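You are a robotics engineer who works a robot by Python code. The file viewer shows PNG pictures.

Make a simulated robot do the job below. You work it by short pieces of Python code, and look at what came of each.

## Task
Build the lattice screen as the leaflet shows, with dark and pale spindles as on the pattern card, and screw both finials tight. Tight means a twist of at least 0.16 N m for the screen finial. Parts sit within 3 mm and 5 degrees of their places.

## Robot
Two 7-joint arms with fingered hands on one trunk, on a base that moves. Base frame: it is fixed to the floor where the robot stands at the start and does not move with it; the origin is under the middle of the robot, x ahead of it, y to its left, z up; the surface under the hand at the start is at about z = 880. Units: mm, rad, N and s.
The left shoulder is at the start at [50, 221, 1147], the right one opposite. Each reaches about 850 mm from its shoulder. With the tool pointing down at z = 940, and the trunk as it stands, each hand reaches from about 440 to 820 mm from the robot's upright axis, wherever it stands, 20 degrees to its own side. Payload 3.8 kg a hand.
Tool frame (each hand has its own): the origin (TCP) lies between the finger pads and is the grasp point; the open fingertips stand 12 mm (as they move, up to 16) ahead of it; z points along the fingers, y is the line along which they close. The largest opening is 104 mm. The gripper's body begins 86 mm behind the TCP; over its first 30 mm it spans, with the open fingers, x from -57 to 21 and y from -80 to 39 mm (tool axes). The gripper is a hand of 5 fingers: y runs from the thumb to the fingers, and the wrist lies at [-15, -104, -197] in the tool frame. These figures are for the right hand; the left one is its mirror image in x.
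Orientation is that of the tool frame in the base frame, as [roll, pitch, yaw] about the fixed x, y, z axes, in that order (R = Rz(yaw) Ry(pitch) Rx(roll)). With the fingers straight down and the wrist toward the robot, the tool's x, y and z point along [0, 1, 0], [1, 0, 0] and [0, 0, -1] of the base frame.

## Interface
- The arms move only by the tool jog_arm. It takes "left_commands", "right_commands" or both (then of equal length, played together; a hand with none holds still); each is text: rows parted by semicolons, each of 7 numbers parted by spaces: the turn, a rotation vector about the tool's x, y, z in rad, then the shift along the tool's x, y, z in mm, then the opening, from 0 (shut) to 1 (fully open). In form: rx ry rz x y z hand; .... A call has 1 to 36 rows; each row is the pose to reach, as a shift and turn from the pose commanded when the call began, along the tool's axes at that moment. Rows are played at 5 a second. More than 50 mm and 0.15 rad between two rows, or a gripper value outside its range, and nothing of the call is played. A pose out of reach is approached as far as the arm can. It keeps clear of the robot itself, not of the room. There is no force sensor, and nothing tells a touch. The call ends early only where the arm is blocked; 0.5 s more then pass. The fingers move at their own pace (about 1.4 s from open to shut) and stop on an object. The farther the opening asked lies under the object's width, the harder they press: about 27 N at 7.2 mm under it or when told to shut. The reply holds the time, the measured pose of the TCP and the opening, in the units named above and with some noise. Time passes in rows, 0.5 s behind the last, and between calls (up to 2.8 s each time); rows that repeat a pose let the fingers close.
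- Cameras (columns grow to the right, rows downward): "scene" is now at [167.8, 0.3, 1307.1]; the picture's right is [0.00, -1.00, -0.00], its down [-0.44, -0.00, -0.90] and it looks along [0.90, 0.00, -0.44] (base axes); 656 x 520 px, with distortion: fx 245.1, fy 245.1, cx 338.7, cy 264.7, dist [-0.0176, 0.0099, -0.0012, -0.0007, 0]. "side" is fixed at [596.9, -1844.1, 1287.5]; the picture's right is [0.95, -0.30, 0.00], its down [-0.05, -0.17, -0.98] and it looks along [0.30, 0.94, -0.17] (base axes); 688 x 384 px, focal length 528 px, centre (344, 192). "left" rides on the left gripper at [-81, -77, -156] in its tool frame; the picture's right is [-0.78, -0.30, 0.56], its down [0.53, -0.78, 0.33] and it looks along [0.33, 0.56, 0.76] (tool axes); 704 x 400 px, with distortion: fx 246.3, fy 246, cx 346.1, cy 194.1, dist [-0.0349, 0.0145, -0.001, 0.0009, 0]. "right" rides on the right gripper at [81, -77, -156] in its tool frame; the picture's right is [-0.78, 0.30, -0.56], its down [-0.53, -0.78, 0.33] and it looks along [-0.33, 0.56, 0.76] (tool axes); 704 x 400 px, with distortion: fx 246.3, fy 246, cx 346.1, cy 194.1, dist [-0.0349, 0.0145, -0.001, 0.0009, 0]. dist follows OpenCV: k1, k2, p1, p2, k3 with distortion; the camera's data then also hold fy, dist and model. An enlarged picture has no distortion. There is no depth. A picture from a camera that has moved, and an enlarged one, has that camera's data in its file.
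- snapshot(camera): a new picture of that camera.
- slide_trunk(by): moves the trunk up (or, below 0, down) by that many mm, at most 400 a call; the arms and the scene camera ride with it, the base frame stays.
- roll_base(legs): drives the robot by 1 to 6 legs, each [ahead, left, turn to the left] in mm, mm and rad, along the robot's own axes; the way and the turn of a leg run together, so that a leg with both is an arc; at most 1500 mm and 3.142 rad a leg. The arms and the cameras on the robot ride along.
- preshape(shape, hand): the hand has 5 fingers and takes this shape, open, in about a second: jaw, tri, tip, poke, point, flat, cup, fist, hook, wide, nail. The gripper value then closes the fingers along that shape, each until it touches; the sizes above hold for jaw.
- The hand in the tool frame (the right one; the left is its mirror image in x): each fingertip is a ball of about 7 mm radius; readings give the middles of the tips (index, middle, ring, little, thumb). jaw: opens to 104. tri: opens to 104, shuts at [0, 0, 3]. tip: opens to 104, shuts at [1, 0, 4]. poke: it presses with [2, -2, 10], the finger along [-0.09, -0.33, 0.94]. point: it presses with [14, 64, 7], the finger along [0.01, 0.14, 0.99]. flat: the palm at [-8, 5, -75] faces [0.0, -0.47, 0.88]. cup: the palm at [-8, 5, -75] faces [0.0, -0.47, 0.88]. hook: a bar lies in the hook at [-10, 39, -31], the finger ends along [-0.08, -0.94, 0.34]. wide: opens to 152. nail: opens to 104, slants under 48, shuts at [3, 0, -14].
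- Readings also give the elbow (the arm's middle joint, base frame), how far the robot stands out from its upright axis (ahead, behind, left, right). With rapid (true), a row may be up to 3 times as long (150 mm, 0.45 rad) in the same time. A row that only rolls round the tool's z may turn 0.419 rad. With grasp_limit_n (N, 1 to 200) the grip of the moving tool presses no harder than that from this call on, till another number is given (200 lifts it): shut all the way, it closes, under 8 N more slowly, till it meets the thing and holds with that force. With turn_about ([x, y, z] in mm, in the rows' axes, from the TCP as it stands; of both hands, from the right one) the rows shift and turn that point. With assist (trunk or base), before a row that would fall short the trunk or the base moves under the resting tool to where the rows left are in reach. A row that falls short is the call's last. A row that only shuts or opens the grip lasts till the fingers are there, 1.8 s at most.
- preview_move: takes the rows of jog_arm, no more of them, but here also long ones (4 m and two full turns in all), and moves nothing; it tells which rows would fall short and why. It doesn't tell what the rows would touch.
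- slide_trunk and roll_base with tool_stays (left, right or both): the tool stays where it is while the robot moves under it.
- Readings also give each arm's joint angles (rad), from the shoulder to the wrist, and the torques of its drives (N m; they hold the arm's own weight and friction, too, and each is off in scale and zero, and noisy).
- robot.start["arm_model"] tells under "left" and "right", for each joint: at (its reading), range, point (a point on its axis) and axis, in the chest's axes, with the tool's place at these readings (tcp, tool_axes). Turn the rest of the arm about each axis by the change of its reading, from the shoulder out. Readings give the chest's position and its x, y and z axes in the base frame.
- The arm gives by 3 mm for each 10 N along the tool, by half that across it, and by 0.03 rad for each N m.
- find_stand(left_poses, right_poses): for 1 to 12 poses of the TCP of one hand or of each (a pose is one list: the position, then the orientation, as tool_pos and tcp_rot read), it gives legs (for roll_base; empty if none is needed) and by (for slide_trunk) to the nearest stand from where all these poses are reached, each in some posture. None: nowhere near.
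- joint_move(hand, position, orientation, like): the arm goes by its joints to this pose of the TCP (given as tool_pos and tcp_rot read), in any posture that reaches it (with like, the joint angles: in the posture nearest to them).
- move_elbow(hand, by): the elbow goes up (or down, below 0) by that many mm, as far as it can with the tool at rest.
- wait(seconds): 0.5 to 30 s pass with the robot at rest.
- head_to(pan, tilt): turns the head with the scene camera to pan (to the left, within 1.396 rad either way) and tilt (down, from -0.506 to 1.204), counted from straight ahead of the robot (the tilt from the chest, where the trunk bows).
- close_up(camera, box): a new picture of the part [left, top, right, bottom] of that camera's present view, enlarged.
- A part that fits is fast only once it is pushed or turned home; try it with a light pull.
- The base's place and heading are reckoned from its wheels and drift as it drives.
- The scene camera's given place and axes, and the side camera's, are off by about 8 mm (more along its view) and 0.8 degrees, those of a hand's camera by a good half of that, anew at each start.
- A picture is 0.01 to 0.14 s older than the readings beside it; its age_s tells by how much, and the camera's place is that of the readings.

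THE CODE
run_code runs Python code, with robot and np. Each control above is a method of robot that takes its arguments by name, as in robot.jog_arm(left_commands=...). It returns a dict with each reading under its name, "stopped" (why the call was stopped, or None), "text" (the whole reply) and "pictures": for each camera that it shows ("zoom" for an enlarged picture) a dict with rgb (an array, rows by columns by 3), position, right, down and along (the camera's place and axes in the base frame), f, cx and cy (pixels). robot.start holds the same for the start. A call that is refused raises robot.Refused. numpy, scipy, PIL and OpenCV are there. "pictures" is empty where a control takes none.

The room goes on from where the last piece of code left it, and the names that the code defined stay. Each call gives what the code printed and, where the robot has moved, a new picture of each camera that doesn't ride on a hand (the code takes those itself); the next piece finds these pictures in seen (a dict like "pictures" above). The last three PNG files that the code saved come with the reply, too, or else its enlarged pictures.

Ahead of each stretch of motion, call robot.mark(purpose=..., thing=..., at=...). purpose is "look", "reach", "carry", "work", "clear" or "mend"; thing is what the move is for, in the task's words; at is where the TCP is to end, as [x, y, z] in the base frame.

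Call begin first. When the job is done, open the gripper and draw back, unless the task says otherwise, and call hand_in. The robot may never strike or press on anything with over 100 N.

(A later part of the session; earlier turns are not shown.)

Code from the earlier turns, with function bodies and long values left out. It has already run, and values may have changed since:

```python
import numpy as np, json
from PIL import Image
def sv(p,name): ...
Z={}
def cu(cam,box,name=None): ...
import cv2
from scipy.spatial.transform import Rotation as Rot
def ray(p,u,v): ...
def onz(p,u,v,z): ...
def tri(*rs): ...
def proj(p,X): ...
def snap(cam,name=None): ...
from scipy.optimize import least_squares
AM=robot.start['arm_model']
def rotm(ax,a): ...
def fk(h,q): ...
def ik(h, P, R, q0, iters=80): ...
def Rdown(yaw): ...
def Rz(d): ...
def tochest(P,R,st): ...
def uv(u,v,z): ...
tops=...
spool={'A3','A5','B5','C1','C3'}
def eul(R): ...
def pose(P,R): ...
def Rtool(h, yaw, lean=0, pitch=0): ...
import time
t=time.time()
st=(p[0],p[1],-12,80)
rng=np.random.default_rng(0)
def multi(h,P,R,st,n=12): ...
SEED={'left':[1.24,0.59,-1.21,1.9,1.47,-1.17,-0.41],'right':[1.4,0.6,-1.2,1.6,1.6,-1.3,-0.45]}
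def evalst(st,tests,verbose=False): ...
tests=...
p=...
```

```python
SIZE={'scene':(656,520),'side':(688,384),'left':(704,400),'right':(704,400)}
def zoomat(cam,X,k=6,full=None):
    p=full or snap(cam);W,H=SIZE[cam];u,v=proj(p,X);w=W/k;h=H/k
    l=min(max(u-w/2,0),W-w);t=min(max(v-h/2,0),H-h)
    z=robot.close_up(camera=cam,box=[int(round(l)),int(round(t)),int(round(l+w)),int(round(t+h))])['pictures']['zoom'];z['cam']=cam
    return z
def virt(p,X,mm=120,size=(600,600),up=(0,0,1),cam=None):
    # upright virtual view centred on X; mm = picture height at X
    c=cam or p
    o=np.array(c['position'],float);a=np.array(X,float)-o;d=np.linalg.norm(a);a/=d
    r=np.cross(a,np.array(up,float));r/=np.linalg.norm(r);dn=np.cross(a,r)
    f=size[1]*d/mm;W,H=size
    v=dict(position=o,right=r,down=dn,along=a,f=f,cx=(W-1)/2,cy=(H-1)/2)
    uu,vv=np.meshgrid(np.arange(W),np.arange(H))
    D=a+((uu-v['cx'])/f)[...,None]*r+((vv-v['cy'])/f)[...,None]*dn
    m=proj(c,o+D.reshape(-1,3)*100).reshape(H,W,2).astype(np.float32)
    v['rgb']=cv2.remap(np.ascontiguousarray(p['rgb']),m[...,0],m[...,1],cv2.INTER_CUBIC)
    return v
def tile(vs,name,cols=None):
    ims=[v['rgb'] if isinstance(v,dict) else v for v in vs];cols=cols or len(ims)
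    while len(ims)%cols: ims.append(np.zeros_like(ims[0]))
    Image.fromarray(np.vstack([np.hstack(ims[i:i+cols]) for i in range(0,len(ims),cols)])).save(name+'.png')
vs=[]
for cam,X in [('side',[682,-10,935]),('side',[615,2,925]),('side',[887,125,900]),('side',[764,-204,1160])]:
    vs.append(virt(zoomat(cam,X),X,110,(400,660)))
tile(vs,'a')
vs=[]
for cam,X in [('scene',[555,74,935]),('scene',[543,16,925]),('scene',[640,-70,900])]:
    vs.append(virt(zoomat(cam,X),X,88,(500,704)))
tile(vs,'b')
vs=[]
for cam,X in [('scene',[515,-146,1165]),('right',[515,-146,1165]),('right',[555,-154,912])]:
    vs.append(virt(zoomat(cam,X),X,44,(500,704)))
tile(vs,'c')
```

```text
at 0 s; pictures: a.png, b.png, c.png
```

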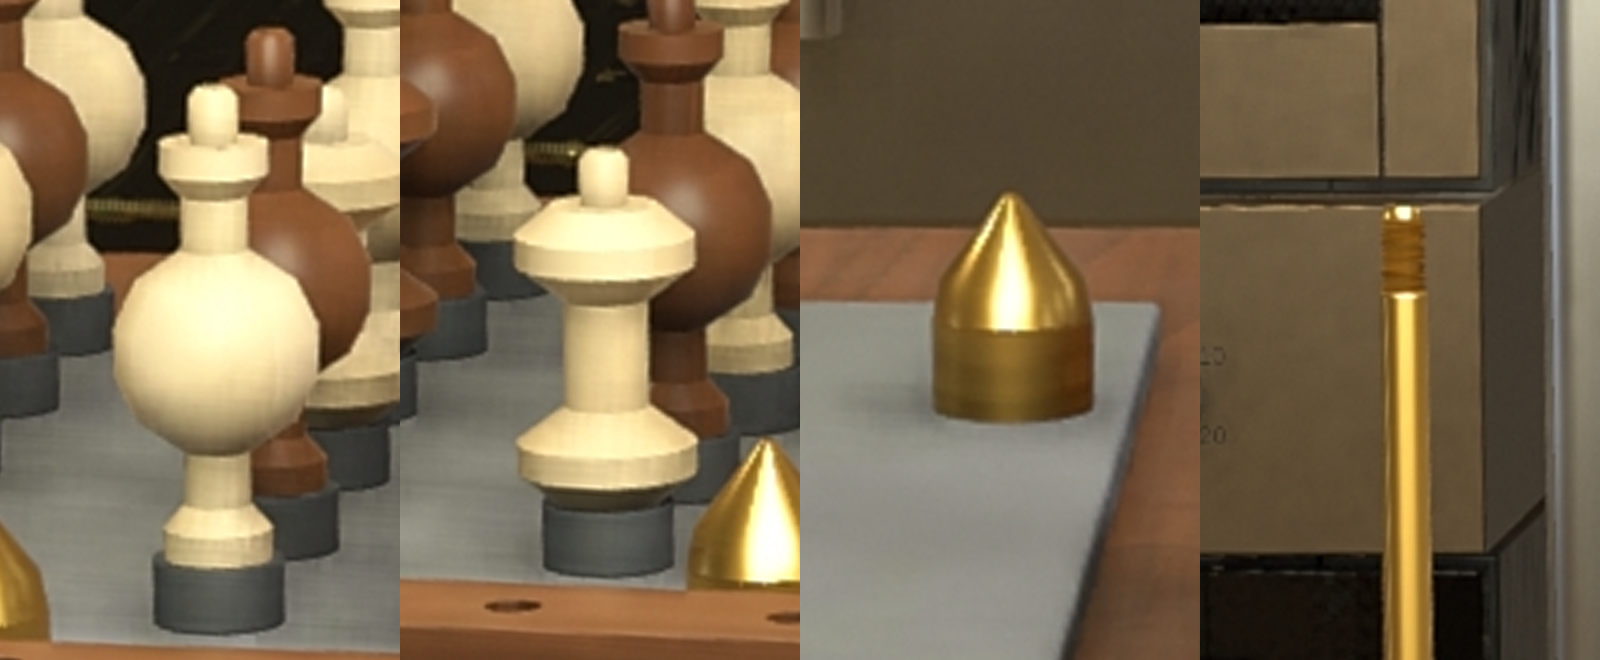

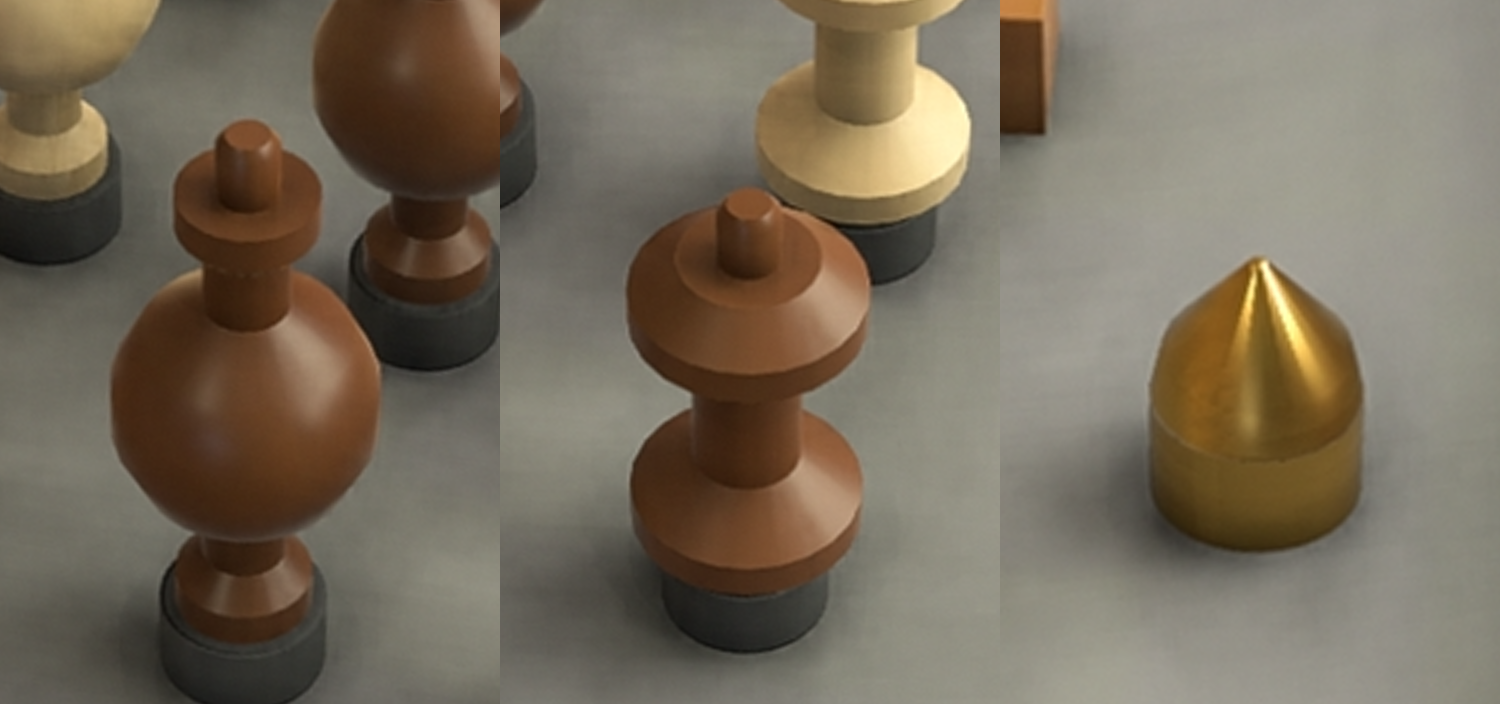

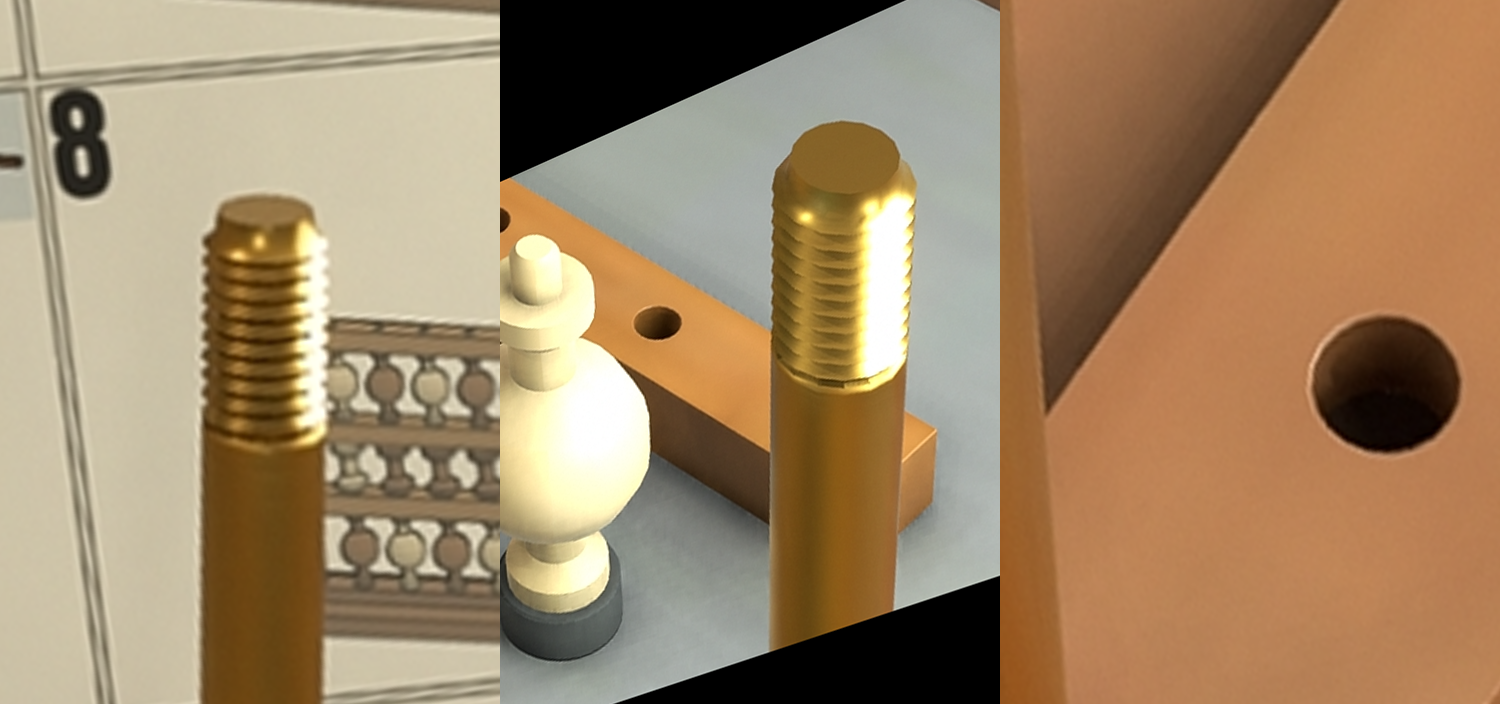

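```python
from scipy import ndimage as ndi
def mirror(pr,H): return pr+[(H-z,r) for z,r in pr[::-1]]
PROF={'ball':mirror([(-9,2.9),(-7.3,4),(0,4),(0,9),(5,9),(8.5,5.5),(18.9,5.5)]+[(35-16.9*np.cos(a),16.9*np.sin(a)) for a in np.radians(np.arange(25,90,5))],70),
 'spool':mirror([(-9,2.9),(-7.3,4),(0,4),(0,9),(5,15),(10.2,15),(15.5,7)],50),
 'fin':[(0,12.3),(0.7,13),(15,13),(19,12.5),(23,10.7),(36.3,1.0),(37,0.1)],
 'rod':[(-40,4),(-14,4),(-1.9,3.95),(0,2.9)],
 'hole':[(0,4.7),(0.001,4.7)]}
def frame(ax):
    ax=np.array(ax,float);ax/=np.linalg.norm(ax);e1=np.cross([0,1,0],ax);e1/=np.linalg.norm(e1);return np.c_[e1,np.cross(ax,e1),ax]
def outline(c,kind,X,ax=(0,0,1),zr=(-99,999)):
    pr=PROF[kind];F=frame(ax);th=np.linspace(0,2*np.pi,120,endpoint=False);cs=np.c_[np.cos(th),np.sin(th)]
    ring=lambda z,r:np.c_[cs*r,np.full(len(th),z)]
    rings=[ring(*pr[0])]
    for (z0,r0),(z1,r1) in zip(pr[:-1],pr[1:]):
        n=max(1,int(np.hypot(z1-z0,r1-r0)/0.7))
        rings+=[ring(z0+(z1-z0)*k/n,r0+(r1-r0)*k/n) for k in range(1,n+1)]
    Pm=np.vstack(rings);Q=proj(c,Pm@F.T+X);lo=Q.min(0);sc=500/(Q.max(0)-lo).max();Qs=(Q-lo)*sc+10
    m=np.zeros((521,521),np.uint8);n=len(th)
    for i in range(len(rings)-1):
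        cv2.fillConvexPoly(m,cv2.convexHull(np.round(Qs[i*n:(i+2)*n]*16).astype(np.int32)),255,cv2.LINE_AA,4)
    g=cv2.GaussianBlur(m.astype(np.float32),(0,0),2.0);gy,gx=np.gradient(g)
    ct=max(cv2.findContours((m>127).astype(np.uint8),cv2.RETR_EXTERNAL,cv2.CHAIN_APPROX_NONE)[0],key=len)[:,0,:]
    ct=ct[::max(1,len(ct)//(160 if kind!='hole' else 60))]
    N=-np.c_[gx[ct[:,1],ct[:,0]],gy[ct[:,1],ct[:,0]]];N/=np.linalg.norm(N,axis=1)[:,None]+1e-9
    idx=[];keep=[]
    for j,(p_,n_) in enumerate(zip(ct,N)):
        d=Qs-p_;near=np.where((np.abs(d)<7).all(1))[0]
        if len(near)==0: continue
        dn=d[near]@n_;dt=np.abs(d[near]@np.array([-n_[1],n_[0]]));i=near[np.argmax(dn-0.12*dt)]
        if zr[0]<=Pm[i,2]<=zr[1]: idx.append(i);keep.append(j)
    return Pm[idx],N[keep]
def lab(p):
    if 'lab' not in p:
        a=cv2.cvtColor(np.ascontiguousarray(p['rgb']).astype(np.float32)/255,cv2.COLOR_RGB2Lab);a[...,1:]*=1.5
        p['lab']=cv2.GaussianBlur(a,(0,0),0.8)
    return p['lab']
def samp(p,Q):
    sh=Q.shape[:-1];Q=Q.reshape(-1,2);a=lab(p)
    out=np.stack([ndi.map_coordinates(a[...,k],[Q[:,1],Q[:,0]],order=1,cval=np.nan) for k in range(3)],-1)
    return out.reshape(*sh,3)
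def pxmm(c,X): return c['f']/((np.array(X)-c['position'])@c['along'])
def coarse(p,c,kind,X,ax,zr,rng_mm):
    Pm,N=outline(c,kind,X,ax,zr);Q=proj(c,Pm@frame(ax).T+X);s=pxmm(c,X);R_=rng_mm*s;st=max(1,R_/22)
    g=np.arange(-R_,R_+1e-6,st);D=np.stack(np.meshgrid(g,g),-1).reshape(-1,2)
    QQ=Q[None]+D[:,None];w=max(1.5,st,0.35*s)
    a=samp(p,QQ+N*w);b=samp(p,QQ-N*w)
    e=np.linalg.norm(a-b,axis=-1) if kind!='hole' else (a-b)[...,0]
    sc=np.nan_to_num(np.clip(e,-30,30)).mean(1);d=D[sc.argmax()]
    return X+(d[0]*c['right']+d[1]*c['down'])/s
def edges(p,c,kind,X,ax,zr,w_mm,mask=None):
    Pm,N=outline(c,kind,X,ax,zr);Q=proj(c,Pm@frame(ax).T+X);s=pxmm(c,X);w=max(2.5,w_mm*s)
    t=np.arange(-w-1,w+1.01,0.25);a=samp(p,Q[:,None]+N[:,None]*t[None,:,None])
    dd=a[:,4:]-a[:,:-4];g=np.linalg.norm(dd,axis=-1) if kind!='hole' else dd[...,0];tt=t[2:-2]
    ok=~np.isnan(g).any(1);g=np.nan_to_num(g);i=(g*np.exp(-0.5*(tt/w)**2)).argmax(1);gm=g[np.arange(len(i)),i]
    ok&=(gm>1.6)&(i>0)&(i<len(tt)-1)
    ww=np.clip(g-0.6*gm[:,None],0,None)*(np.abs(tt[None]-tt[i][:,None])<1.6);off=(ww*tt).sum(1)/(ww.sum(1)+1e-9)
    E=Q+N*off[:,None]
    if mask is not None: ok&=mask(p,Q,N,s)
    return Pm[ok],N[ok],E[ok]
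def fitobj(views,kind,X,zr=(-99,999),ax=(0,0,1),free_ax=False,rng_mm=4,prior=None,mask=None,axsig=0.1):
    # views: list of (picture, camera); returns X, axis, info
    X=np.array(X,float);ax=np.array(ax,float);ax0=ax.copy();X0=X.copy();offs=[np.zeros(3)]*len(views)
    if rng_mm: offs=[coarse(p,c,kind,X,ax,zr,rng_mm)-X for p,c in views]
    for it,w in enumerate([1.4,0.9,0.6,0.5]):
        Es=[edges(p,c,kind,X+(o if it==0 else 0),ax,zr,w,mask) for (p,c),o in zip(views,offs)]
        def res(x):
            a=np.array([x[3],x[4],1.]) if free_ax else ax;F=frame(a);r=[]
            for (p,c),(Pm,N,E) in zip(views,Es): r.append(((proj(c,Pm@F.T+x[:3])-E)*N).sum(1)/pxmm(c,X))
            r.append((x[:3]-X0)*0.01)
            if free_ax: r.append((x[3:]-ax0[:2]/ax0[2])/axsig*0.2)
            if prior is not None: r.append(prior(x))
            return np.concatenate(r)
        x=np.r_[X+(np.mean(offs,0) if it==0 else 0),ax[:2]/ax[2]] if free_ax else X+(np.mean(offs,0) if it==0 else 0)
        s=least_squares(res,x,loss='soft_l1' if it==0 else 'cauchy',f_scale=0.3 if it<2 else 0.15,x_scale=[1,1,1,.02,.02][:len(x)])
        X=s.x[:3]
        if free_ax: ax=np.array([s.x[3],s.x[4],1.]);ax/=np.linalg.norm(ax)
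    n=sum(len(e[0]) for e in Es);r=s.fun[:n]
    return X,ax,dict(n=n,inl=int((np.abs(r)<0.25).sum()),med=float(np.median(np.abs(r))) if n else 9,Es=Es)
def overlay(p,c,items,X,mm=110,size=(400,500)):
    v=virt(p,X,mm,size,cam=c);im=v['rgb'].copy()
    for kind,Xo,ax in items:
        Pm,N=outline(v,kind,np.array(Xo,float),ax)
        for q in proj(v,Pm@frame(ax).T+Xo): cv2.circle(im,(int(q[0]*16),int(q[1]*16)),14,(0,255,0) if kind!='hole' else (0,255,255),-1,cv2.LINE_AA,4)
    return im
OBJ={}
for k,(a,b_) in tops.items():
    kd='spool' if k in spool else 'ball';X=onz(Z['sp'],a,b_,954 if k in spool else 974);X[2]=895;OBJ[k]=(kd,X)
vs=[];t=time.time()
full=snap('scene')
for k in ['A4','A5','B3','C1']:
    kd,X=OBJ[k];z=zoomat('scene',X+[0,0,35],full=full);Xf,ax,inf=fitobj([(z,z)],kd,X,zr=(5,99));print(k,X,Xf,inf['n'],inf['inl'],inf['med'])
    vs.append(overlay(z,z,[(kd,Xf,ax)],Xf+[0,0,35],90))
tile(vs,'a');print(time.time()-t)
```

```text
A4 [551.6   73.14 895.  ] [550.08  73.65 895.92] 136 71 0.2364303872812164
A5 [539.    15.96 895.  ] [542.58  16.34 891.68] 159 123 0.13644220816027297
B3 [631.1 117.4 895. ] [626.54 117.22 898.32] 139 78 0.22359953448441938
C1 [720.87 219.2  895.  ] [729.03 223.41 891.06] 134 92 0.13101152744267355
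9.941750764846802
at 0 s; pictures: a.png
```

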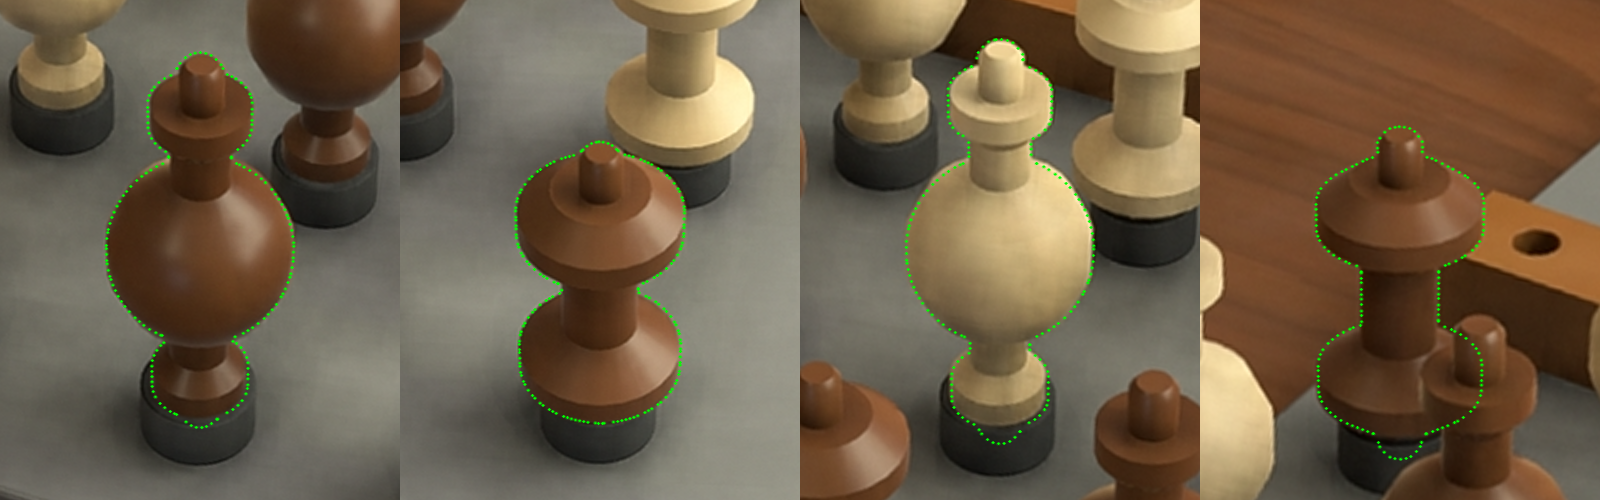

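```python
CAL={c:np.zeros(6) for c in SIZE}
def camR(p): 
    R=np.c_[p['right'],p['down'],p['along']].astype(float);u,s,vt=np.linalg.svd(R);return u@vt
def adj(p,d):
    R=camR(p);R2=R@Rot.from_rotvec(np.array(d[3:])/1000).as_matrix()
    c={k:p[k] for k in p if k not in('rgb','lab')};c.update(position=np.array(p['position'])+R@d[:3],right=R2[:,0],down=R2[:,1],along=R2[:,2]);return c
def cc(p): return adj(p,CAL[p['cam']])
def nrm(p,u,v):
    o,d=ray(p,u,v);a=camR(p).T@d;return a/np.linalg.norm(a)
Z['L0']['cam']='left';Z['R0']['cam']='right'
for k,c in [('base','scene'),('sp','scene'),('leaf','scene'),('r1','right'),('r2','right'),('side1','side'),('side2','side')]: Z[k]['cam']=c
man={'base':{'h5':(186.5,97),'h4':(188,135),'h3':(189.5,177.5),'h2':(191.5,226.5),'a0':(380,338),'a1':(362,281),'a2':(346,226),'a3':(331,178),'a4':(318,135.5),'b1':(481,341),'b2':(456,278)},
'r2':{'h1':(307,197),'h2':(392,135),'h3':(465,82),'h4':(529,36),'a0':(466,374),'a1':(527,307),'a2':(586,243),'a3':(637,186),'a4':(683,136),'b1':(627,363),'b2':(678,298)},
'r1':{'C5t':(418,55),'B5t':(214,164),'rn':(584,75),'fAt':(493,337)},
'sp':{'C5t':(506,152),'B5t':(487,240),'A5t':(461,320),'fAt':(596,254),'fBt':(355,78),'A1t':(72,236)},
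'leaf':{'rn':(486,249),'rf':(431,91)},
'side1':{'rf':(421.5,39),'fBt':(490,195)},
'side2':{'C5t':(429,154),'B5t':(331,185),'A5t':(228,187),'fAt':(374,248),'h1':(243,296),'h2':(313,291),'h3':(381,290),'h4':(451,287),'h5':(518,286)},
'L0':{'h1':(587,136),'h2':(572,115),'h3':(558,95),'h4':(545,77),'h5':(533,62),'fAt':(503,135),'fBt':(370,119),'C5t':(451,125),'B5t':(468,160),'A5t':(483,196),'A1t':(355,235)}}
def BA(obs,P0,sig=0.0006,cams=('scene','side','left','right'),extra=None,cal0=None):
    # obs: (picture, name, unit ray in camera axes, weight)
    names=sorted(P0);ni={n:i for i,n in enumerate(names)};ci={c:i for i,c in enumerate(cams)}
    Rs=np.array([camR(o[0]) for o in obs]);Ps=np.array([o[0]['position'] for o in obs],float);D=np.array([o[2] for o in obs]);W=np.array([o[3] for o in obs])
    oi=np.array([ni[o[1]] for o in obs]);oc=np.array([ci[o[0]['cam']] for o in obs])
    e1=np.cross(D,[0,1,0]);e1/=np.linalg.norm(e1,axis=1)[:,None];e2=np.cross(D,e1)
    pr=np.array([[5,5,8,8,8,8] if c in('scene','side') else [2.6,2.6,4,4.5,4.5,4.5] for c in cams],float)
    def res(x):
        C=x[:6*len(cams)].reshape(-1,6);P=x[6*len(cams):].reshape(-1,3)
        a=np.einsum('nji,nj->ni',Rs,P[oi]-Ps)-C[oc,:3];a=Rot.from_rotvec(-C[oc,3:]/1000).apply(a)
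        r=[(a*e1).sum(1)*W,(a*e2).sum(1)*W,(C/pr).ravel()*0.5]
        if extra: r.append(extra({n:P[i] for n,i in ni.items()}))
        return np.concatenate(r)
    s=least_squares(res,np.r_[np.concatenate([CAL[c] for c in cams]),np.concatenate([P0[n] for n in names])],loss='soft_l1',f_scale=1.0)
    C=s.x[:6*len(cams)].reshape(-1,6);P=s.x[6*len(cams):].reshape(-1,3);n=len(obs)
    return {c:C[i] for c,i in ci.items()},{k:P[i] for k,i in ni.items()},np.hypot(s.fun[:n],s.fun[n:2*n])/W
obs=[(Z[k],n,nrm(Z[k],*q),{'L0':0.5}.get(k,1.0 if k[:4]=='side' else 2)) for k in man for n,q in man[k].items()]
P0={}
for n in set(o[1] for o in obs): P0[n]=tri(*[ray(Z[k],*man[k][n]) for k in man if n in man[k]])[0]
C,P,r=BA(obs,P0)
for c in C: print(c,C[c])
for n in P: print(n,P[n],[(o[0]['cam'],round(x,1)) for o,x in zip(obs,r) if o[1]==n])
```

```text
scene [ 3.49 -6.21 -2.33  6.   18.39  4.68]
side [  3.43  -3.17  34.72   0.53 -16.25  14.42]
left [ 2.24 -3.48 -2.72  1.08 -3.69 21.48]
right [-10.36   1.41  -1.48   0.    14.18  -3.3 ]
A1t [587.27 230.94 984.59] [('scene', np.float64(0.0)), ('left', np.float64(0.4))]
A5t [532.17   4.13 969.93] [('scene', np.float64(0.1)), ('side', np.float64(0.1)), ('left', np.float64(2.4))]
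B5t [599.99 -10.76 969.44] [('right', np.float64(0.3)), ('scene', np.float64(0.3)), ('side', np.float64(0.5)), ('left', np.float64(1.0))]
C5t [667.14 -24.73 988.8 ] [('right', np.float64(0.2)), ('scene', np.float64(0.1)), ('side', np.float64(0.3)), ('left', np.float64(2.0))]
a0 [ 515.21 -249.54  921.64] [('scene', np.float64(0.2)), ('right', np.float64(0.2))]
a1 [ 554.37 -258.19  920.3 ] [('scene', np.float64(0.3)), ('right', np.float64(0.3))]
a2 [ 597.08 -267.9   919.75] [('scene', np.float64(0.2)), ('right', np.float64(0.2))]
a3 [ 640.33 -277.2   918.88] [('scene', np.float64(0.2)), ('right', np.float64(0.2))]
a4 [ 684.31 -287.09  917.69] [('scene', np.float64(0.2)), ('right', np.float64(0.2))]
b1 [ 556.81 -334.8   872.47] [('scene', np.float64(1.7)), ('right', np.float64(20.2))]
b2 [ 603.61 -346.04  872.73] [('scene', np.float64(1.2)), ('right', np.float64(21.1))]
fAt [625.1  -82.47 937.02] [('right', np.float64(0.2)), ('scene', np.float64(0.3)), ('side', np.float64(0.5)), ('left', np.float64(5.4))]
fBt [862.79 101.64 939.79] [('scene', np.float64(0.1)), ('side', np.float64(0.2)), ('left', np.float64(4.4))]
h1 [ 544.12 -162.39  928.75] [('right', np.float64(0.1)), ('side', np.float64(0.7)), ('left', np.float64(0.8))]
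h2 [ 585.83 -173.14  930.61] [('scene', np.float64(0.2)), ('right', np.float64(0.2)), ('side', np.float64(0.2)), ('left', np.float64(0.2))]
h3 [ 627.7  -183.88  930.55] [('scene', np.float64(0.2)), ('right', np.float64(0.1)), ('side', np.float64(0.6)), ('left', np.float64(1.4))]
h4 [ 669.8  -194.78  930.35] [('scene', np.float64(0.2)), ('right', np.float64(0.1)), ('side', np.float64(0.5)), ('left', np.float64(2.8))]
h5 [ 711.02 -205.24  930.49] [('scene', np.float64(0.1)), ('side', np.float64(0.3)), ('left', np.float64(2.8))]
rf [ 750.07 -215.82 1185.54] [('scene', np.float64(0.0)), ('side', np.float64(0.1))]
rn [ 500.02 -150.91 1188.36] [('right', np.float64(0.2)), ('scene', np.float64(0.2))]
at 0 s; pictures: none, as the robot has not moved
```

```python
man['r2'].pop('b1');man['r2']['b2']=(627,363);man['r2']['b3']=(678,298);man['base']['b3']=(434,224);man['base'].pop('b1');man['L0'].pop('fAt');man['L0'].pop('fBt')
def rob(r,s=1.0): return np.sign(r)*np.sqrt(2*s*s*(np.sqrt(1+(r/s)**2)-1))
def BA(obs,P0,cams=('scene','side','left','right'),extra=None):
    names=sorted(P0);ni={n:i for i,n in enumerate(names)};ci={c:i for i,c in enumerate(cams)}
    Rs=np.array([camR(o[0]) for o in obs]);Ps=np.array([o[0]['position'] for o in obs],float);D=np.array([o[2] for o in obs]);W=np.array([o[3] for o in obs])
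    oi=np.array([ni[o[1]] for o in obs]);oc=np.array([ci[o[0]['cam']] for o in obs])
    e1=np.cross(D,[0,1,0]);e1/=np.linalg.norm(e1,axis=1)[:,None];e2=np.cross(D,e1)
    pr=np.array([[5,5,8,8,8,8] if c in('scene','side') else [2.6,2.6,4,4.5,4.5,4.5] for c in cams],float)
    def res(x):
        C=x[:6*len(cams)].reshape(-1,6);P=x[6*len(cams):].reshape(-1,3)
        a=np.einsum('nji,nj->ni',Rs,P[oi]-Ps)-C[oc,:3];a=Rot.from_rotvec(-C[oc,3:]/1000).apply(a)
        r=[rob((a*e1).sum(1)*W),rob((a*e2).sum(1)*W),(C/pr).ravel()]
        if extra: r.append(extra({n:P[i] for n,i in ni.items()}))
        return np.concatenate(r)
    s=least_squares(res,np.r_[np.concatenate([CAL[c] for c in cams]),np.concatenate([P0[n] for n in names])],max_nfev=60)
    C=s.x[:6*len(cams)].reshape(-1,6);P=s.x[6*len(cams):].reshape(-1,3);n=len(obs)
    return {c:C[i] for c,i in ci.items()},{k:P[i] for k,i in ni.items()},np.hypot(s.fun[:n],s.fun[n:2*n])/W
obs=[(Z[k],n,nrm(Z[k],*q),{'L0':0.5}.get(k,1.0 if k[:4]=='side' else 2)) for k in man for n,q in man[k].items()]
P0={}
for n in set(o[1] for o in obs): P0[n]=tri(*[ray(Z[k],*man[k][n]) for k in man if n in man[k]])[0]
def ex(P): return np.array([P['h1'][2]-P['h5'][2],P['a0'][2]-P['a4'][2],P['A5t'][2]-P['B5t'][2],P['A1t'][2]-P['C5t'][2]])
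C,P,r=BA(obs,P0,extra=ex)
for c in C: print(c,C[c])
for n in P: print(n,P[n],[(o[0]['cam'],round(float(x),1)) for o,x in zip(obs,r) if o[1]==n])
CAL.update(C)
```

```text
scene [ 3.37 -5.02 -7.02  8.36 14.97  4.3 ]
side [ 2.29 -3.4   1.75 -0.54 -6.42  7.63]
left [-0.48 -0.24 -0.67  0.99 -0.11  7.41]
right [-2.38  1.28  3.83  3.02 -0.48 -4.65]
A1t [586.75 235.08 983.41] [('scene', 0.1), ('left', 2.0)]
A5t [537.69   5.98 962.93] [('scene', 0.1), ('side', 0.6), ('left', 2.6)]
B5t [606.84  -8.94 963.  ] [('right', 0.4), ('scene', 0.3), ('side', 0.7), ('left', 2.8)]
C5t [675.19 -23.22 983.21] [('right', 0.3), ('scene', 0.2), ('side', 0.3), ('left', 3.3)]
a0 [ 520.86 -253.56  913.67] [('scene', 0.1), ('right', 0.1)]
a1 [ 560.35 -261.86  913.07] [('scene', 0.0), ('right', 0.0)]
a2 [ 603.17 -271.14  913.43] [('scene', 0.1), ('right', 0.1)]
a3 [ 646.17 -279.89  913.58] [('scene', 0.1), ('right', 0.1)]
a4 [ 689.42 -289.06  913.62] [('scene', 0.1), ('right', 0.1)]
b2 [ 561.25 -314.61  913.71] [('scene', 0.1), ('right', 0.1)]
b3 [ 604.83 -324.57  912.92] [('scene', 0.0), ('right', 0.0)]
fAt [632.3  -82.18 930.27] [('right', 0.3), ('scene', 0.2), ('side', 0.5)]
fBt [876.4  107.31 933.19] [('scene', 0.2), ('side', 0.7)]
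h1 [ 549.14 -164.54  923.75] [('right', 0.1), ('side', 1.7), ('left', 0.7)]
h2 [ 591.94 -175.02  924.02] [('scene', 0.1), ('right', 0.1), ('side', 0.2), ('left', 0.2)]
h3 [ 634.32 -185.67  924.28] [('scene', 0.2), ('right', 0.1), ('side', 0.8), ('left', 1.8)]
h4 [ 676.85 -196.45  924.38] [('scene', 0.1), ('right', 0.1), ('side', 0.4), ('left', 3.0)]
h5 [ 719.23 -207.11  924.4 ] [('scene', 0.1), ('side', 0.6), ('left', 3.2)]
rf [ 756.63 -217.42 1185.32] [('scene', 0.1), ('side', 0.2)]
rn [ 508.32 -155.08 1185.23] [('right', 0.1), ('scene', 0.1)]
at 0 s; pictures: none, as the robot has not moved
```

```python
W0={}
sc_=cc(Z['sp'])
for k,(a,b_) in tops.items():
    X=onz(sc_,a,b_+3,963 if k in spool else 983);X[2]=904;W0[k]=('spool' if k in spool else 'ball',X)
for i in range(1,6): W0['h%d'%i]=('hole',P['h%d'%i])
W0['rn']=('rod',P['rn']);W0['rf']=('rod',P['rf']);W0['fA']=('fin',P['fAt']-[0,0,37]);W0['fB']=('fin',P['fBt']-[0,0,37])
bc=cc(Z['base'])
for i,q in enumerate([(380,338),(362,281),(346,226),(331,178),(318,135.5),(307,98),(297.5,67.5)]): W0['a%d'%i]=('hole',onz(bc,*q,913.4))
for i,q in enumerate([(508,408),(481,341),(456,278),(434,224),(414,176.5),(398,134.5),(384,100.5)]): W0['b%d'%i]=('hole',onz(bc,*q,913.4))
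for i,q in [(0,(540,193)),(3,(379,173.5)),(6,(228,155))]: W0['c%d'%i]=('hole',onz(sc_,*q,913.4))
REF={'ball':35,'spool':25,'fin':15,'rod':-3,'hole':0}
ZR={'ball':(5,99),'spool':(5,99),'fin':(-9,99),'rod':(-25,9),'hole':(-9,9)}
def observe(cam,names,Wd,rng_mm=4,tag='',show=None):
    full=snap(cam);full['cam']=cam;out=[];zs=[];Wp,Hp=SIZE[cam];ims=[]
    for n in names:
        kd,X=Wd[n];Xc=X+[0,0,REF[kd]];c=cc(full)
        if (Xc-c['position'])@c['along']<30: continue
        q=proj(c,Xc)
        if not(6<q[0]<Wp-6 and 6<q[1]<Hp-6): continue
        z=None
        for zz in zs:
            cz=cc(zz);ext={'ball':50,'spool':40,'fin':28,'rod':20,'hole':10}[kd]*pxmm(cz,Xc);qq=proj(cz,Xc)
            if ext<qq[0]<Wp-ext and ext<qq[1]<Hp-ext: z=zz;break
        if z is None:
            o,d=ray(full,*q);z=zoomat(cam,o+d*300,full=full);zs.append(z)
        cz=cc(z)
        try: Xf,ax,inf=fitobj([(z,cz)],kd,X,zr=ZR[kd],rng_mm=rng_mm,prior=lambda x:np.array([(x[:3]-X)@cz['along']*0.1]))
        except Exception as e: print(n,'fail',e);continue
        a=camR(cz).T@(Xf+[0,0,REF[kd]]-cz['position']);dist=np.linalg.norm(a)
        out.append(dict(z=z,name=n,kind=kd,a=a/dist,dist=dist,inl=inf['inl'],n=inf['n'],med=inf['med'],X=Xf,tag=tag))
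        if show:
            im=overlay(z,cz,[(kd,Xf,ax)],Xf+[0,0,REF[kd]],{'ball':95,'spool':75,'fin':55,'rod':40,'hole':30}[kd],(160,200))
            cv2.putText(im,f"{n} {inf['inl']}/{inf['n']}",(2,14),0,0.5,(255,255,255),1,cv2.LINE_AA);ims.append(im)
    if show and ims: tile(ims,show,min(10,len(ims)))
    return out
O0={}
t=time.time()
for cam,s in [('scene','a'),('left','b'),('right','c')]: O0[cam]=observe(cam,list(W0),W0,6,show=s)
print(time.time()-t)
```

```text
69.28436326980591
at 0 s; pictures: a.png, b.png, c.png
```

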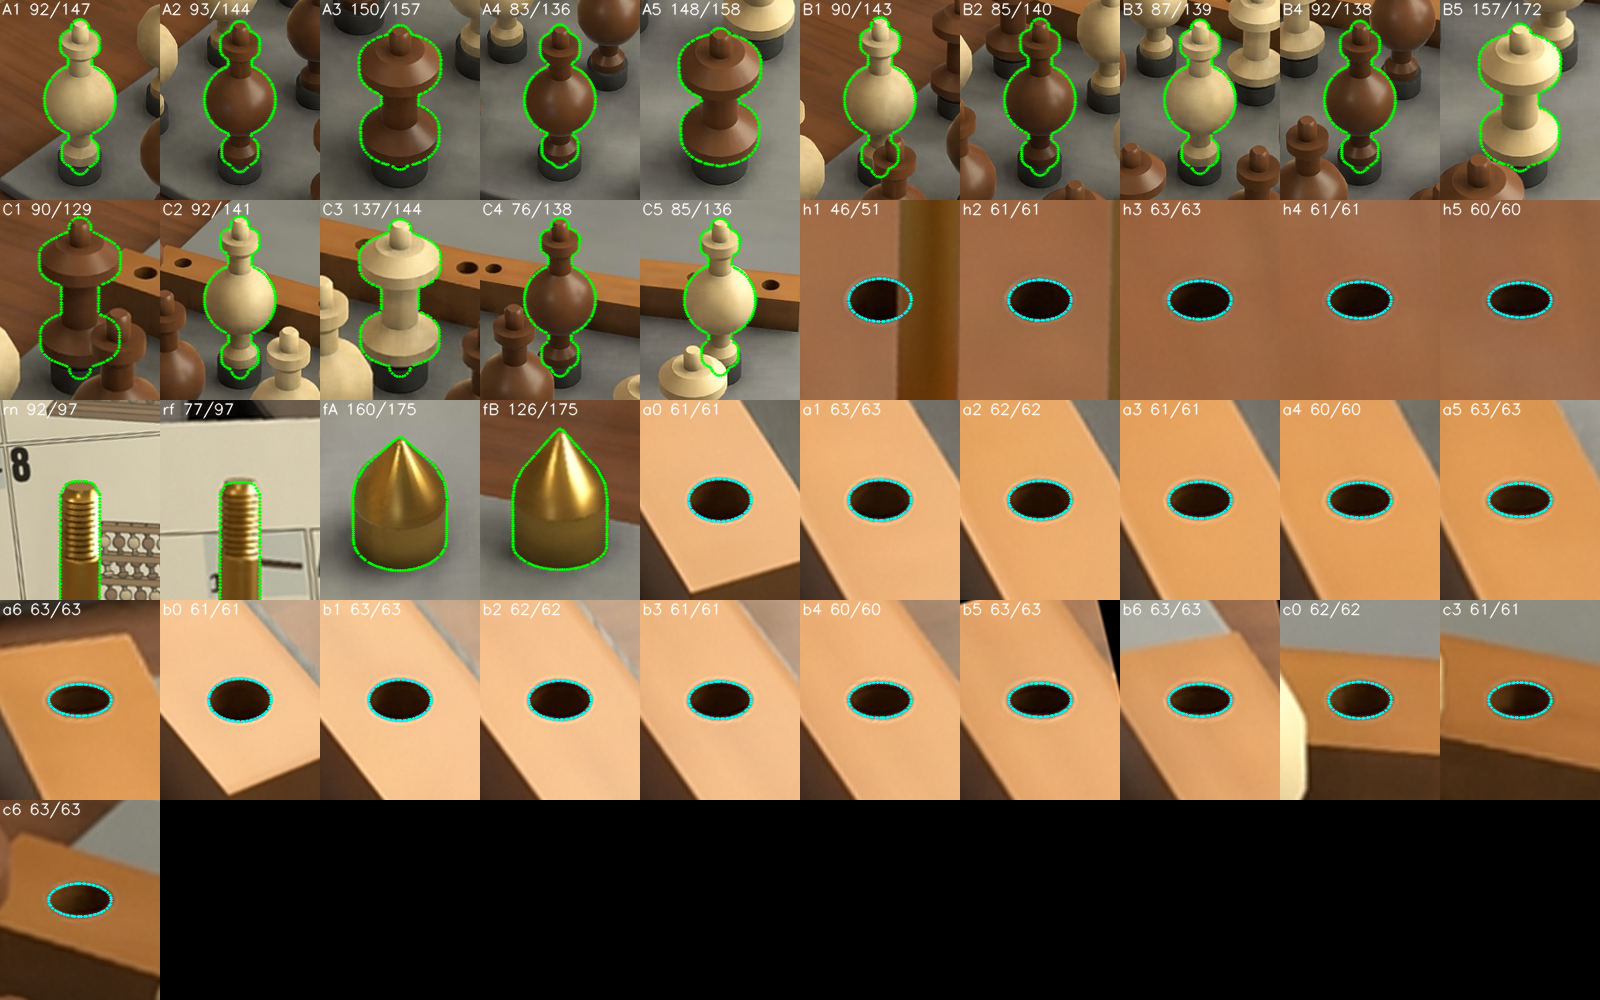

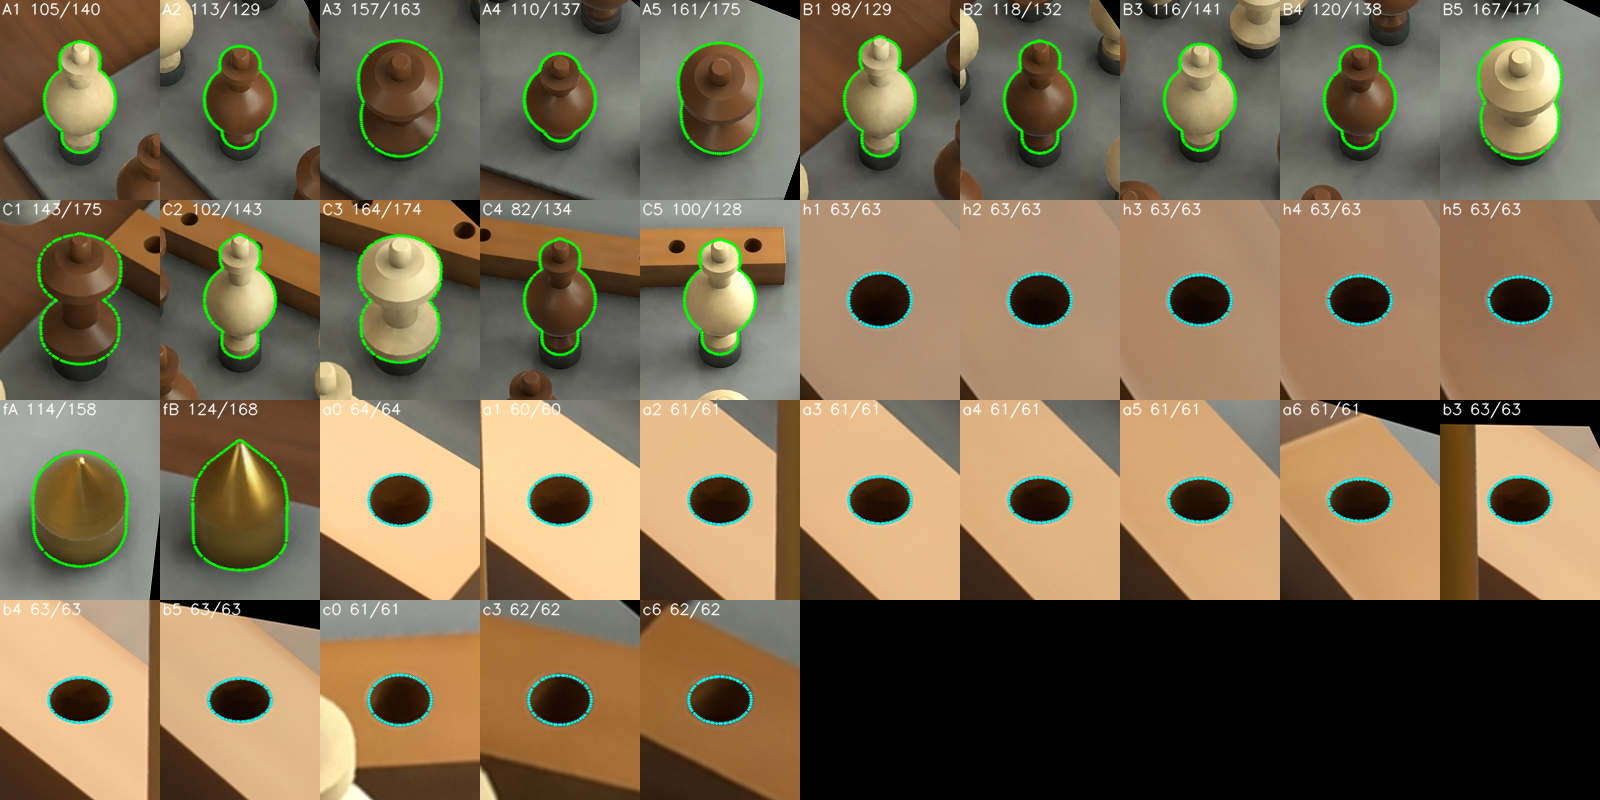

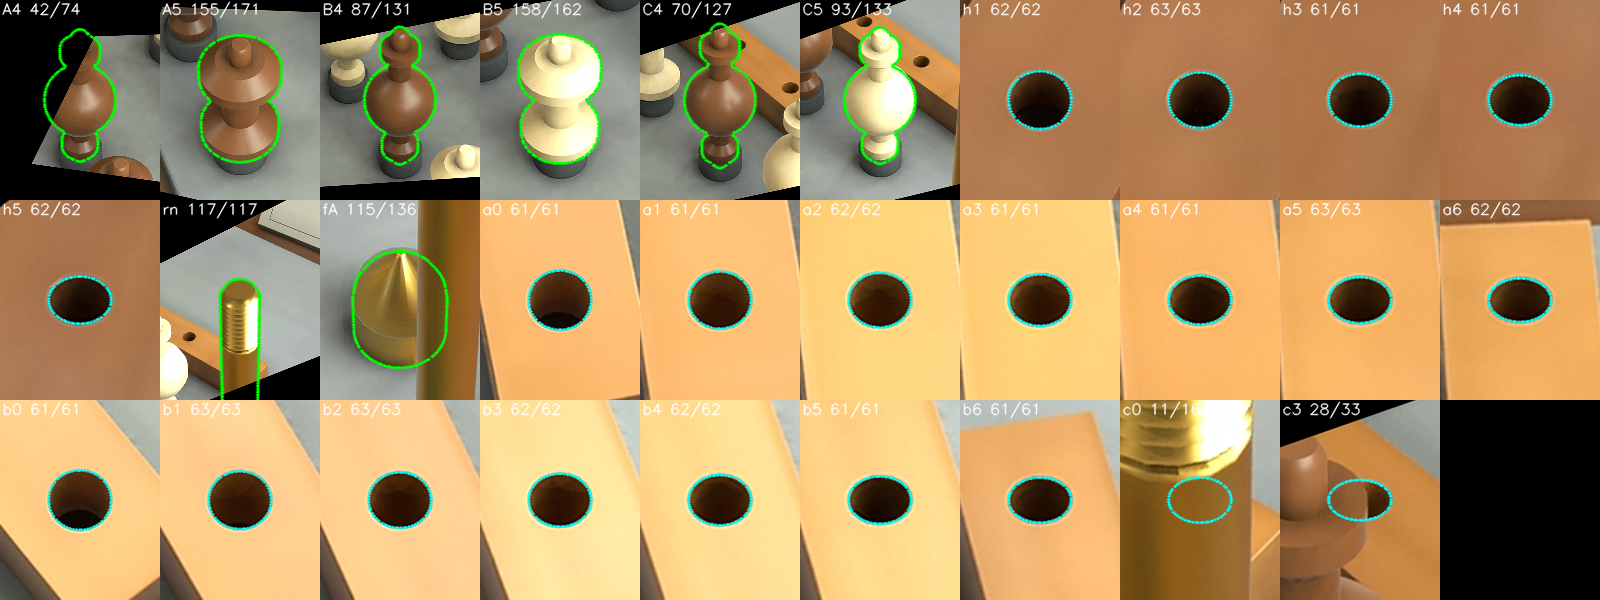

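```python
O0['side']=observe('side',['A5','B5','C5','A4','A2','A1','B1','C2','fB','rf'],W0,5,show='a')
bad={('right','c0'),('right','c3'),('right','A4'),('right','fA'),('scene','h1')}
def mkobs(O): return [(o['z'],o['name'],o['a'],(2.0 if c=='side' else 5) if o['kind']=='hole' or o['kind']=='spool' else (1.5 if c=='side' else 3)) for c in O for o in O[c] if (c,o['name']) not in bad]
obs=mkobs(O0)
P0={n:W0[n][1]+[0,0,REF[W0[n][0]]] for n in W0}
SPN=list(tops)
def ex(P):
    r=[]
    for grp in (['h%d'%i for i in range(1,6)],[n for n in P if n[0] in 'abc' ],['rn','rf'],['fA','fB']):
        z=np.array([P[n][2] for n in grp]);r+=list((z-z.mean())*5)
    z=np.array([P[n][2]-REF[W0[n][0]] for n in SPN]);r+=list((z-z.mean())*3)
    return np.array(r)
C,P,r=BA(obs,P0,extra=ex)
for c in C: print(c,C[c])
for n in P: print(n,P[n]-[0,0,REF[W0[n][0]]],[(o[0]['cam'],round(float(x),1)) for o,x in zip(obs,r) if o[1]==n])
CAL.update(C)
for n in P: W0[n]=(W0[n][0],P[n]-[0,0,REF[W0[n][0]]])
for g in 'ab': print([round(float(np.linalg.norm(P[g+str(i)]-P[g+str(i+1)])),2) for i in range(6)])
print([round(float(np.linalg.norm(P['h'+str(i)]-P['h'+str(i+1)])),2) for i in range(1,5)],np.linalg.norm(P['rn']-P['rf']),np.linalg.norm(P['c0']-P['c6']))
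```

```text
scene [ 0.7  -6.11 -5.05  3.61 20.03  0.64]
side [ 0.85 -0.68 -0.08 -1.06 -3.84  8.87]
left [ 0.33  1.08 -2.53  1.28 -4.8   2.39]
right [-1.11 -0.24  5.08 -1.43 -0.89 -5.63]
A1 [589.89 236.32 902.15] [('scene', 0.1), ('left', 0.0), ('side', 0.3)]
A2 [577.62 178.65 902.21] [('scene', 0.0), ('left', 0.0), ('side', 0.2)]
A3 [565.49 120.95 902.31] [('scene', 0.1), ('left', 0.1)]
A4 [553.13  63.33 902.2 ] [('scene', 0.0), ('left', 0.1), ('side', 0.4)]
A5 [540.89   5.54 902.27] [('scene', 0.0), ('left', 0.0), ('right', 0.0), ('side', 0.2)]
B1 [658.38 221.75 902.23] [('scene', 0.2), ('left', 0.1), ('side', 0.4)]
B2 [646.27 164.14 902.24] [('scene', 0.0), ('left', 0.0)]
B3 [633.68 106.32 902.27] [('scene', 0.0), ('left', 0.0)]
B4 [621.62  48.67 902.24] [('scene', 0.0), ('left', 0.1), ('right', 0.1)]
B5 [609.39  -9.04 902.33] [('scene', 0.1), ('left', 0.1), ('right', 0.0), ('side', 0.1)]
C1 [727.19 207.22 902.34] [('scene', 0.1), ('left', 0.1)]
C2 [714.52 149.45 902.27] [('scene', 0.1), ('left', 0.2), ('side', 0.3)]
C3 [702.56  91.86 902.34] [('scene', 0.1), ('left', 0.1)]
C4 [690.37  34.12 902.28] [('scene', 0.3), ('left', 0.1), ('right', 0.2)]
C5 [677.62 -23.68 902.25] [('scene', 0.1), ('left', 0.1), ('right', 0.1), ('side', 0.3)]
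a0 [ 522.42 -255.25  911.47] [('scene', 0.0), ('left', 0.0), ('right', 0.0)]
a1 [ 561.57 -263.61  911.47] [('scene', 0.0), ('left', 0.0), ('right', 0.0)]
a2 [ 604.62 -272.76  911.49] [('scene', 0.0), ('left', 0.0), ('right', 0.0)]
a3 [ 647.72 -281.96  911.5 ] [('scene', 0.0), ('left', 0.0), ('right', 0.0)]
a4 [ 690.8  -291.16  911.49] [('scene', 0.1), ('left', 0.0), ('right', 0.1)]
a5 [ 733.88 -300.41  911.49] [('scene', 0.0), ('left', 0.0), ('right', 0.0)]
a6 [ 773.07 -308.78  911.5 ] [('scene', 0.1), ('left', 0.0), ('right', 0.0)]
b0 [ 480.61 -298.17  911.49] [('scene', 0.0), ('right', 0.0)]
b1 [ 519.72 -306.97  911.48] [('scene', 0.0), ('right', 0.0)]
b2 [ 562.72 -316.63  911.48] [('scene', 0.0), ('right', 0.0)]
b3 [ 605.68 -326.23  911.49] [('scene', 0.0), ('left', 0.0), ('right', 0.0)]
b4 [ 648.69 -335.88  911.48] [('scene', 0.0), ('left', 0.0), ('right', 0.0)]
b5 [ 691.7  -345.48  911.49] [('scene', 0.1), ('left', 0.0), ('right', 0.0)]
b6 [ 730.74 -354.32  911.5 ] [('scene', 0.0), ('right', 0.0)]
c0 [724.57 -52.21 911.49] [('scene', 0.0), ('left', 0.0)]
c3 [751.26  73.02 911.49] [('scene', 0.0), ('left', 0.0)]
c6 [777.86 198.16 911.49] [('scene', 0.0), ('left', 0.0)]
fA [634.1  -82.73 891.56] [('scene', 0.1), ('left', 0.1)]
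fB [879.11 107.27 891.58] [('scene', 0.1), ('left', 0.1), ('side', 0.2)]
h1 [ 551.08 -165.52  921.46] [('left', 0.0), ('right', 0.0)]
h2 [ 593.77 -176.39  921.45] [('scene', 0.0), ('left', 0.0), ('right', 0.0)]
h3 [ 636.41 -187.21  921.46] [('scene', 0.0), ('left', 0.0), ('right', 0.0)]
h4 [ 679.13 -198.06  921.46] [('scene', 0.0), ('left', 0.0), ('right', 0.0)]
h5 [ 721.88 -208.95  921.46] [('scene', 0.0), ('left', 0.0), ('right', 0.0)]
rf [ 759.1  -218.12 1184.06] [('scene', 0.2), ('side', 0.1)]
rn [ 511.65 -155.41 1184.17] [('scene', 0.2), ('right', 0.1)]
[40.03, 44.01, 44.07, 44.05, 44.07, 40.07]
[40.09, 44.07, 44.02, 44.08, 44.07, 40.02]
[44.05, 43.99, 44.08, 44.12] 255.27241085311036 255.97571523842635
at 0 s; pictures: a.png
```

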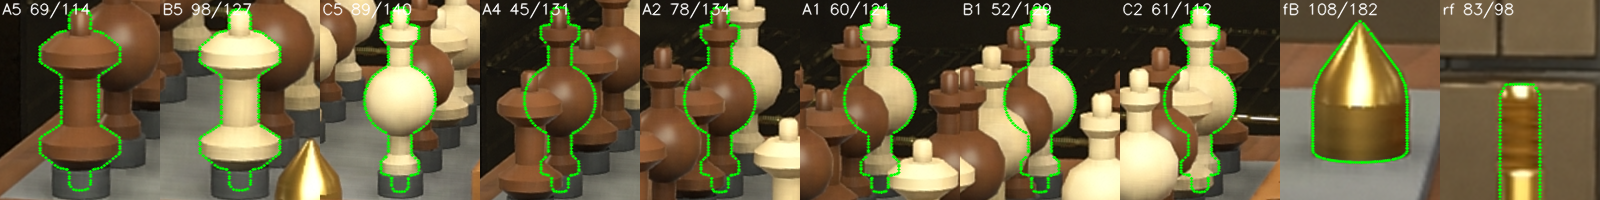

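```python
LOG=[]
def st(r,h=None):
    global LAST
    LAST=r;LOG.append({k:v for k,v in r.items() if k not in('pictures','text')})
    s=f"t={r.get('clock')} stopped={r['stopped']}"
    for hh in ([h] if h else ['left','right']):
        s+=f"\n {hh}: pos {r[hh+'_tool_pos']} rot {r[hh+'_tcp_rot']} w {r[hh+'_grip_width']} q {r[hh+'_joint angles']} elbow {r[hh+'_elbow']}"
    print(s)
robot.mark(purpose='reach',thing='spindles and screen base',at=[610,20,1335])
r=robot.slide_trunk(by=110);st(r)
r=robot.roll_base(legs=[[127,15,-0.215]]);st(r);print(r['text'])
r=robot.preshape(shape='tip',hand='left');st(r,'left');print(r['left_fingertips'])
```

```text
t=1.9 stopped=None
 left: pos [464.2, 124.5, 1332.8] rot [-3.137, 0.001, 1.57] w 103.4 q [1.707, 0.59, -0.85, 1.768, 1.168, -2.009, 0.923] elbow [276.8, 366.5, 1309.1]
 right: pos [481.1, -284.9, 1246.3] rot [-3.139, 0.001, 1.57] w 103.7 q [1.363, 1.087, -0.717, 1.916, -1.913, 1.716, -2.508] elbow [176.4, -468.9, 1243.5]
t=3.8 stopped=None
 left: pos [606.8, 25.9, 1336.1] rot [3.141, 0.002, 1.357] w 103.4 q [1.71, 0.59, -0.85, 1.768, 1.169, -2.011, 0.922] elbow [473.7, 301.5, 1302.9]
 right: pos [536.3, -379.7, 1247.2] rot [3.141, 0.001, 1.356] w 103.7 q [1.363, 1.087, -0.716, 1.916, -1.913, 1.716, -2.506] elbow [199.1, -495.1, 1249.4]
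clock: 3.8
left_tool_pos: [606.8, 25.9, 1336.1]
left_tcp_rot: [3.141, 0.002, 1.357]
left_grip_width: 103.4
left_shape: jaw
left_fingertips: [[-5.5, 58.6, 3.8], [12.5, 59.3, 3.5], [28.3, 59.6, 0.9], [42.3, 57.1, -18.6], [-0.1, -59.6, 1.9]]
left_joint angles: [1.71, 0.59, -0.85, 1.768, 1.169, -2.011, 0.922]
left_joint torques: [13.57, -0.01, 6.26, 0.33, -0.62, 0.7, 0.03]
left_elbow: [473.7, 301.5, 1302.9]
right_tool_pos: [536.3, -379.7, 1247.2]
right_tcp_rot: [3.141, 0.001, 1.356]
right_grip_width: 103.7
right_shape: jaw
right_fingertips: [[6.1, 58.2, 2.8], [-10.7, 58.5, 3.3], [-27.9, 58.6, 0.0], [-43.9, 56.5, -18.7], [0.3, -59.1, 2.2]]
right_joint angles: [1.363, 1.087, -0.716, 1.916, -1.913, 1.716, -2.506]
right_joint torques: [14.37, 2.66, 8.76, 1.13, -0.37, -0.73, -0.17]
right_elbow: [199.1, -495.1, 1249.4]
trunk travel left (down, up): [-335.0, 121.0]
robot x, y, heading: [128.7, 4.7, -0.214]
stands out: [554.0, 379.0, 444.0, 548.0]
chest position: [110.4, 5.5, 1264.1]
chest axes: [[0.9763, -0.2131, -0.0387], [0.2133, 0.977, -0.0004], [0.0379, -0.0079, 0.9993]]
head pan, tilt: [0.003, 0.316]
t=4.7 stopped=None
 left: pos [609.5, 25.4, 1334.6] rot [-3.139, 0.002, 1.357] w 97.7 q [1.71, 0.59, -0.85, 1.768, 1.169, -2.011, 0.923] elbow [473.7, 301.5, 1302.9]
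[[-0.1, 57.9, 1.8], [9.4, -2.8, -45.6], [25.9, -6.9, -52.8], [35.4, -9.3, -56.1], [-0.1, -59.6, 1.9]]
at 5 s; pictures: scene, side
```

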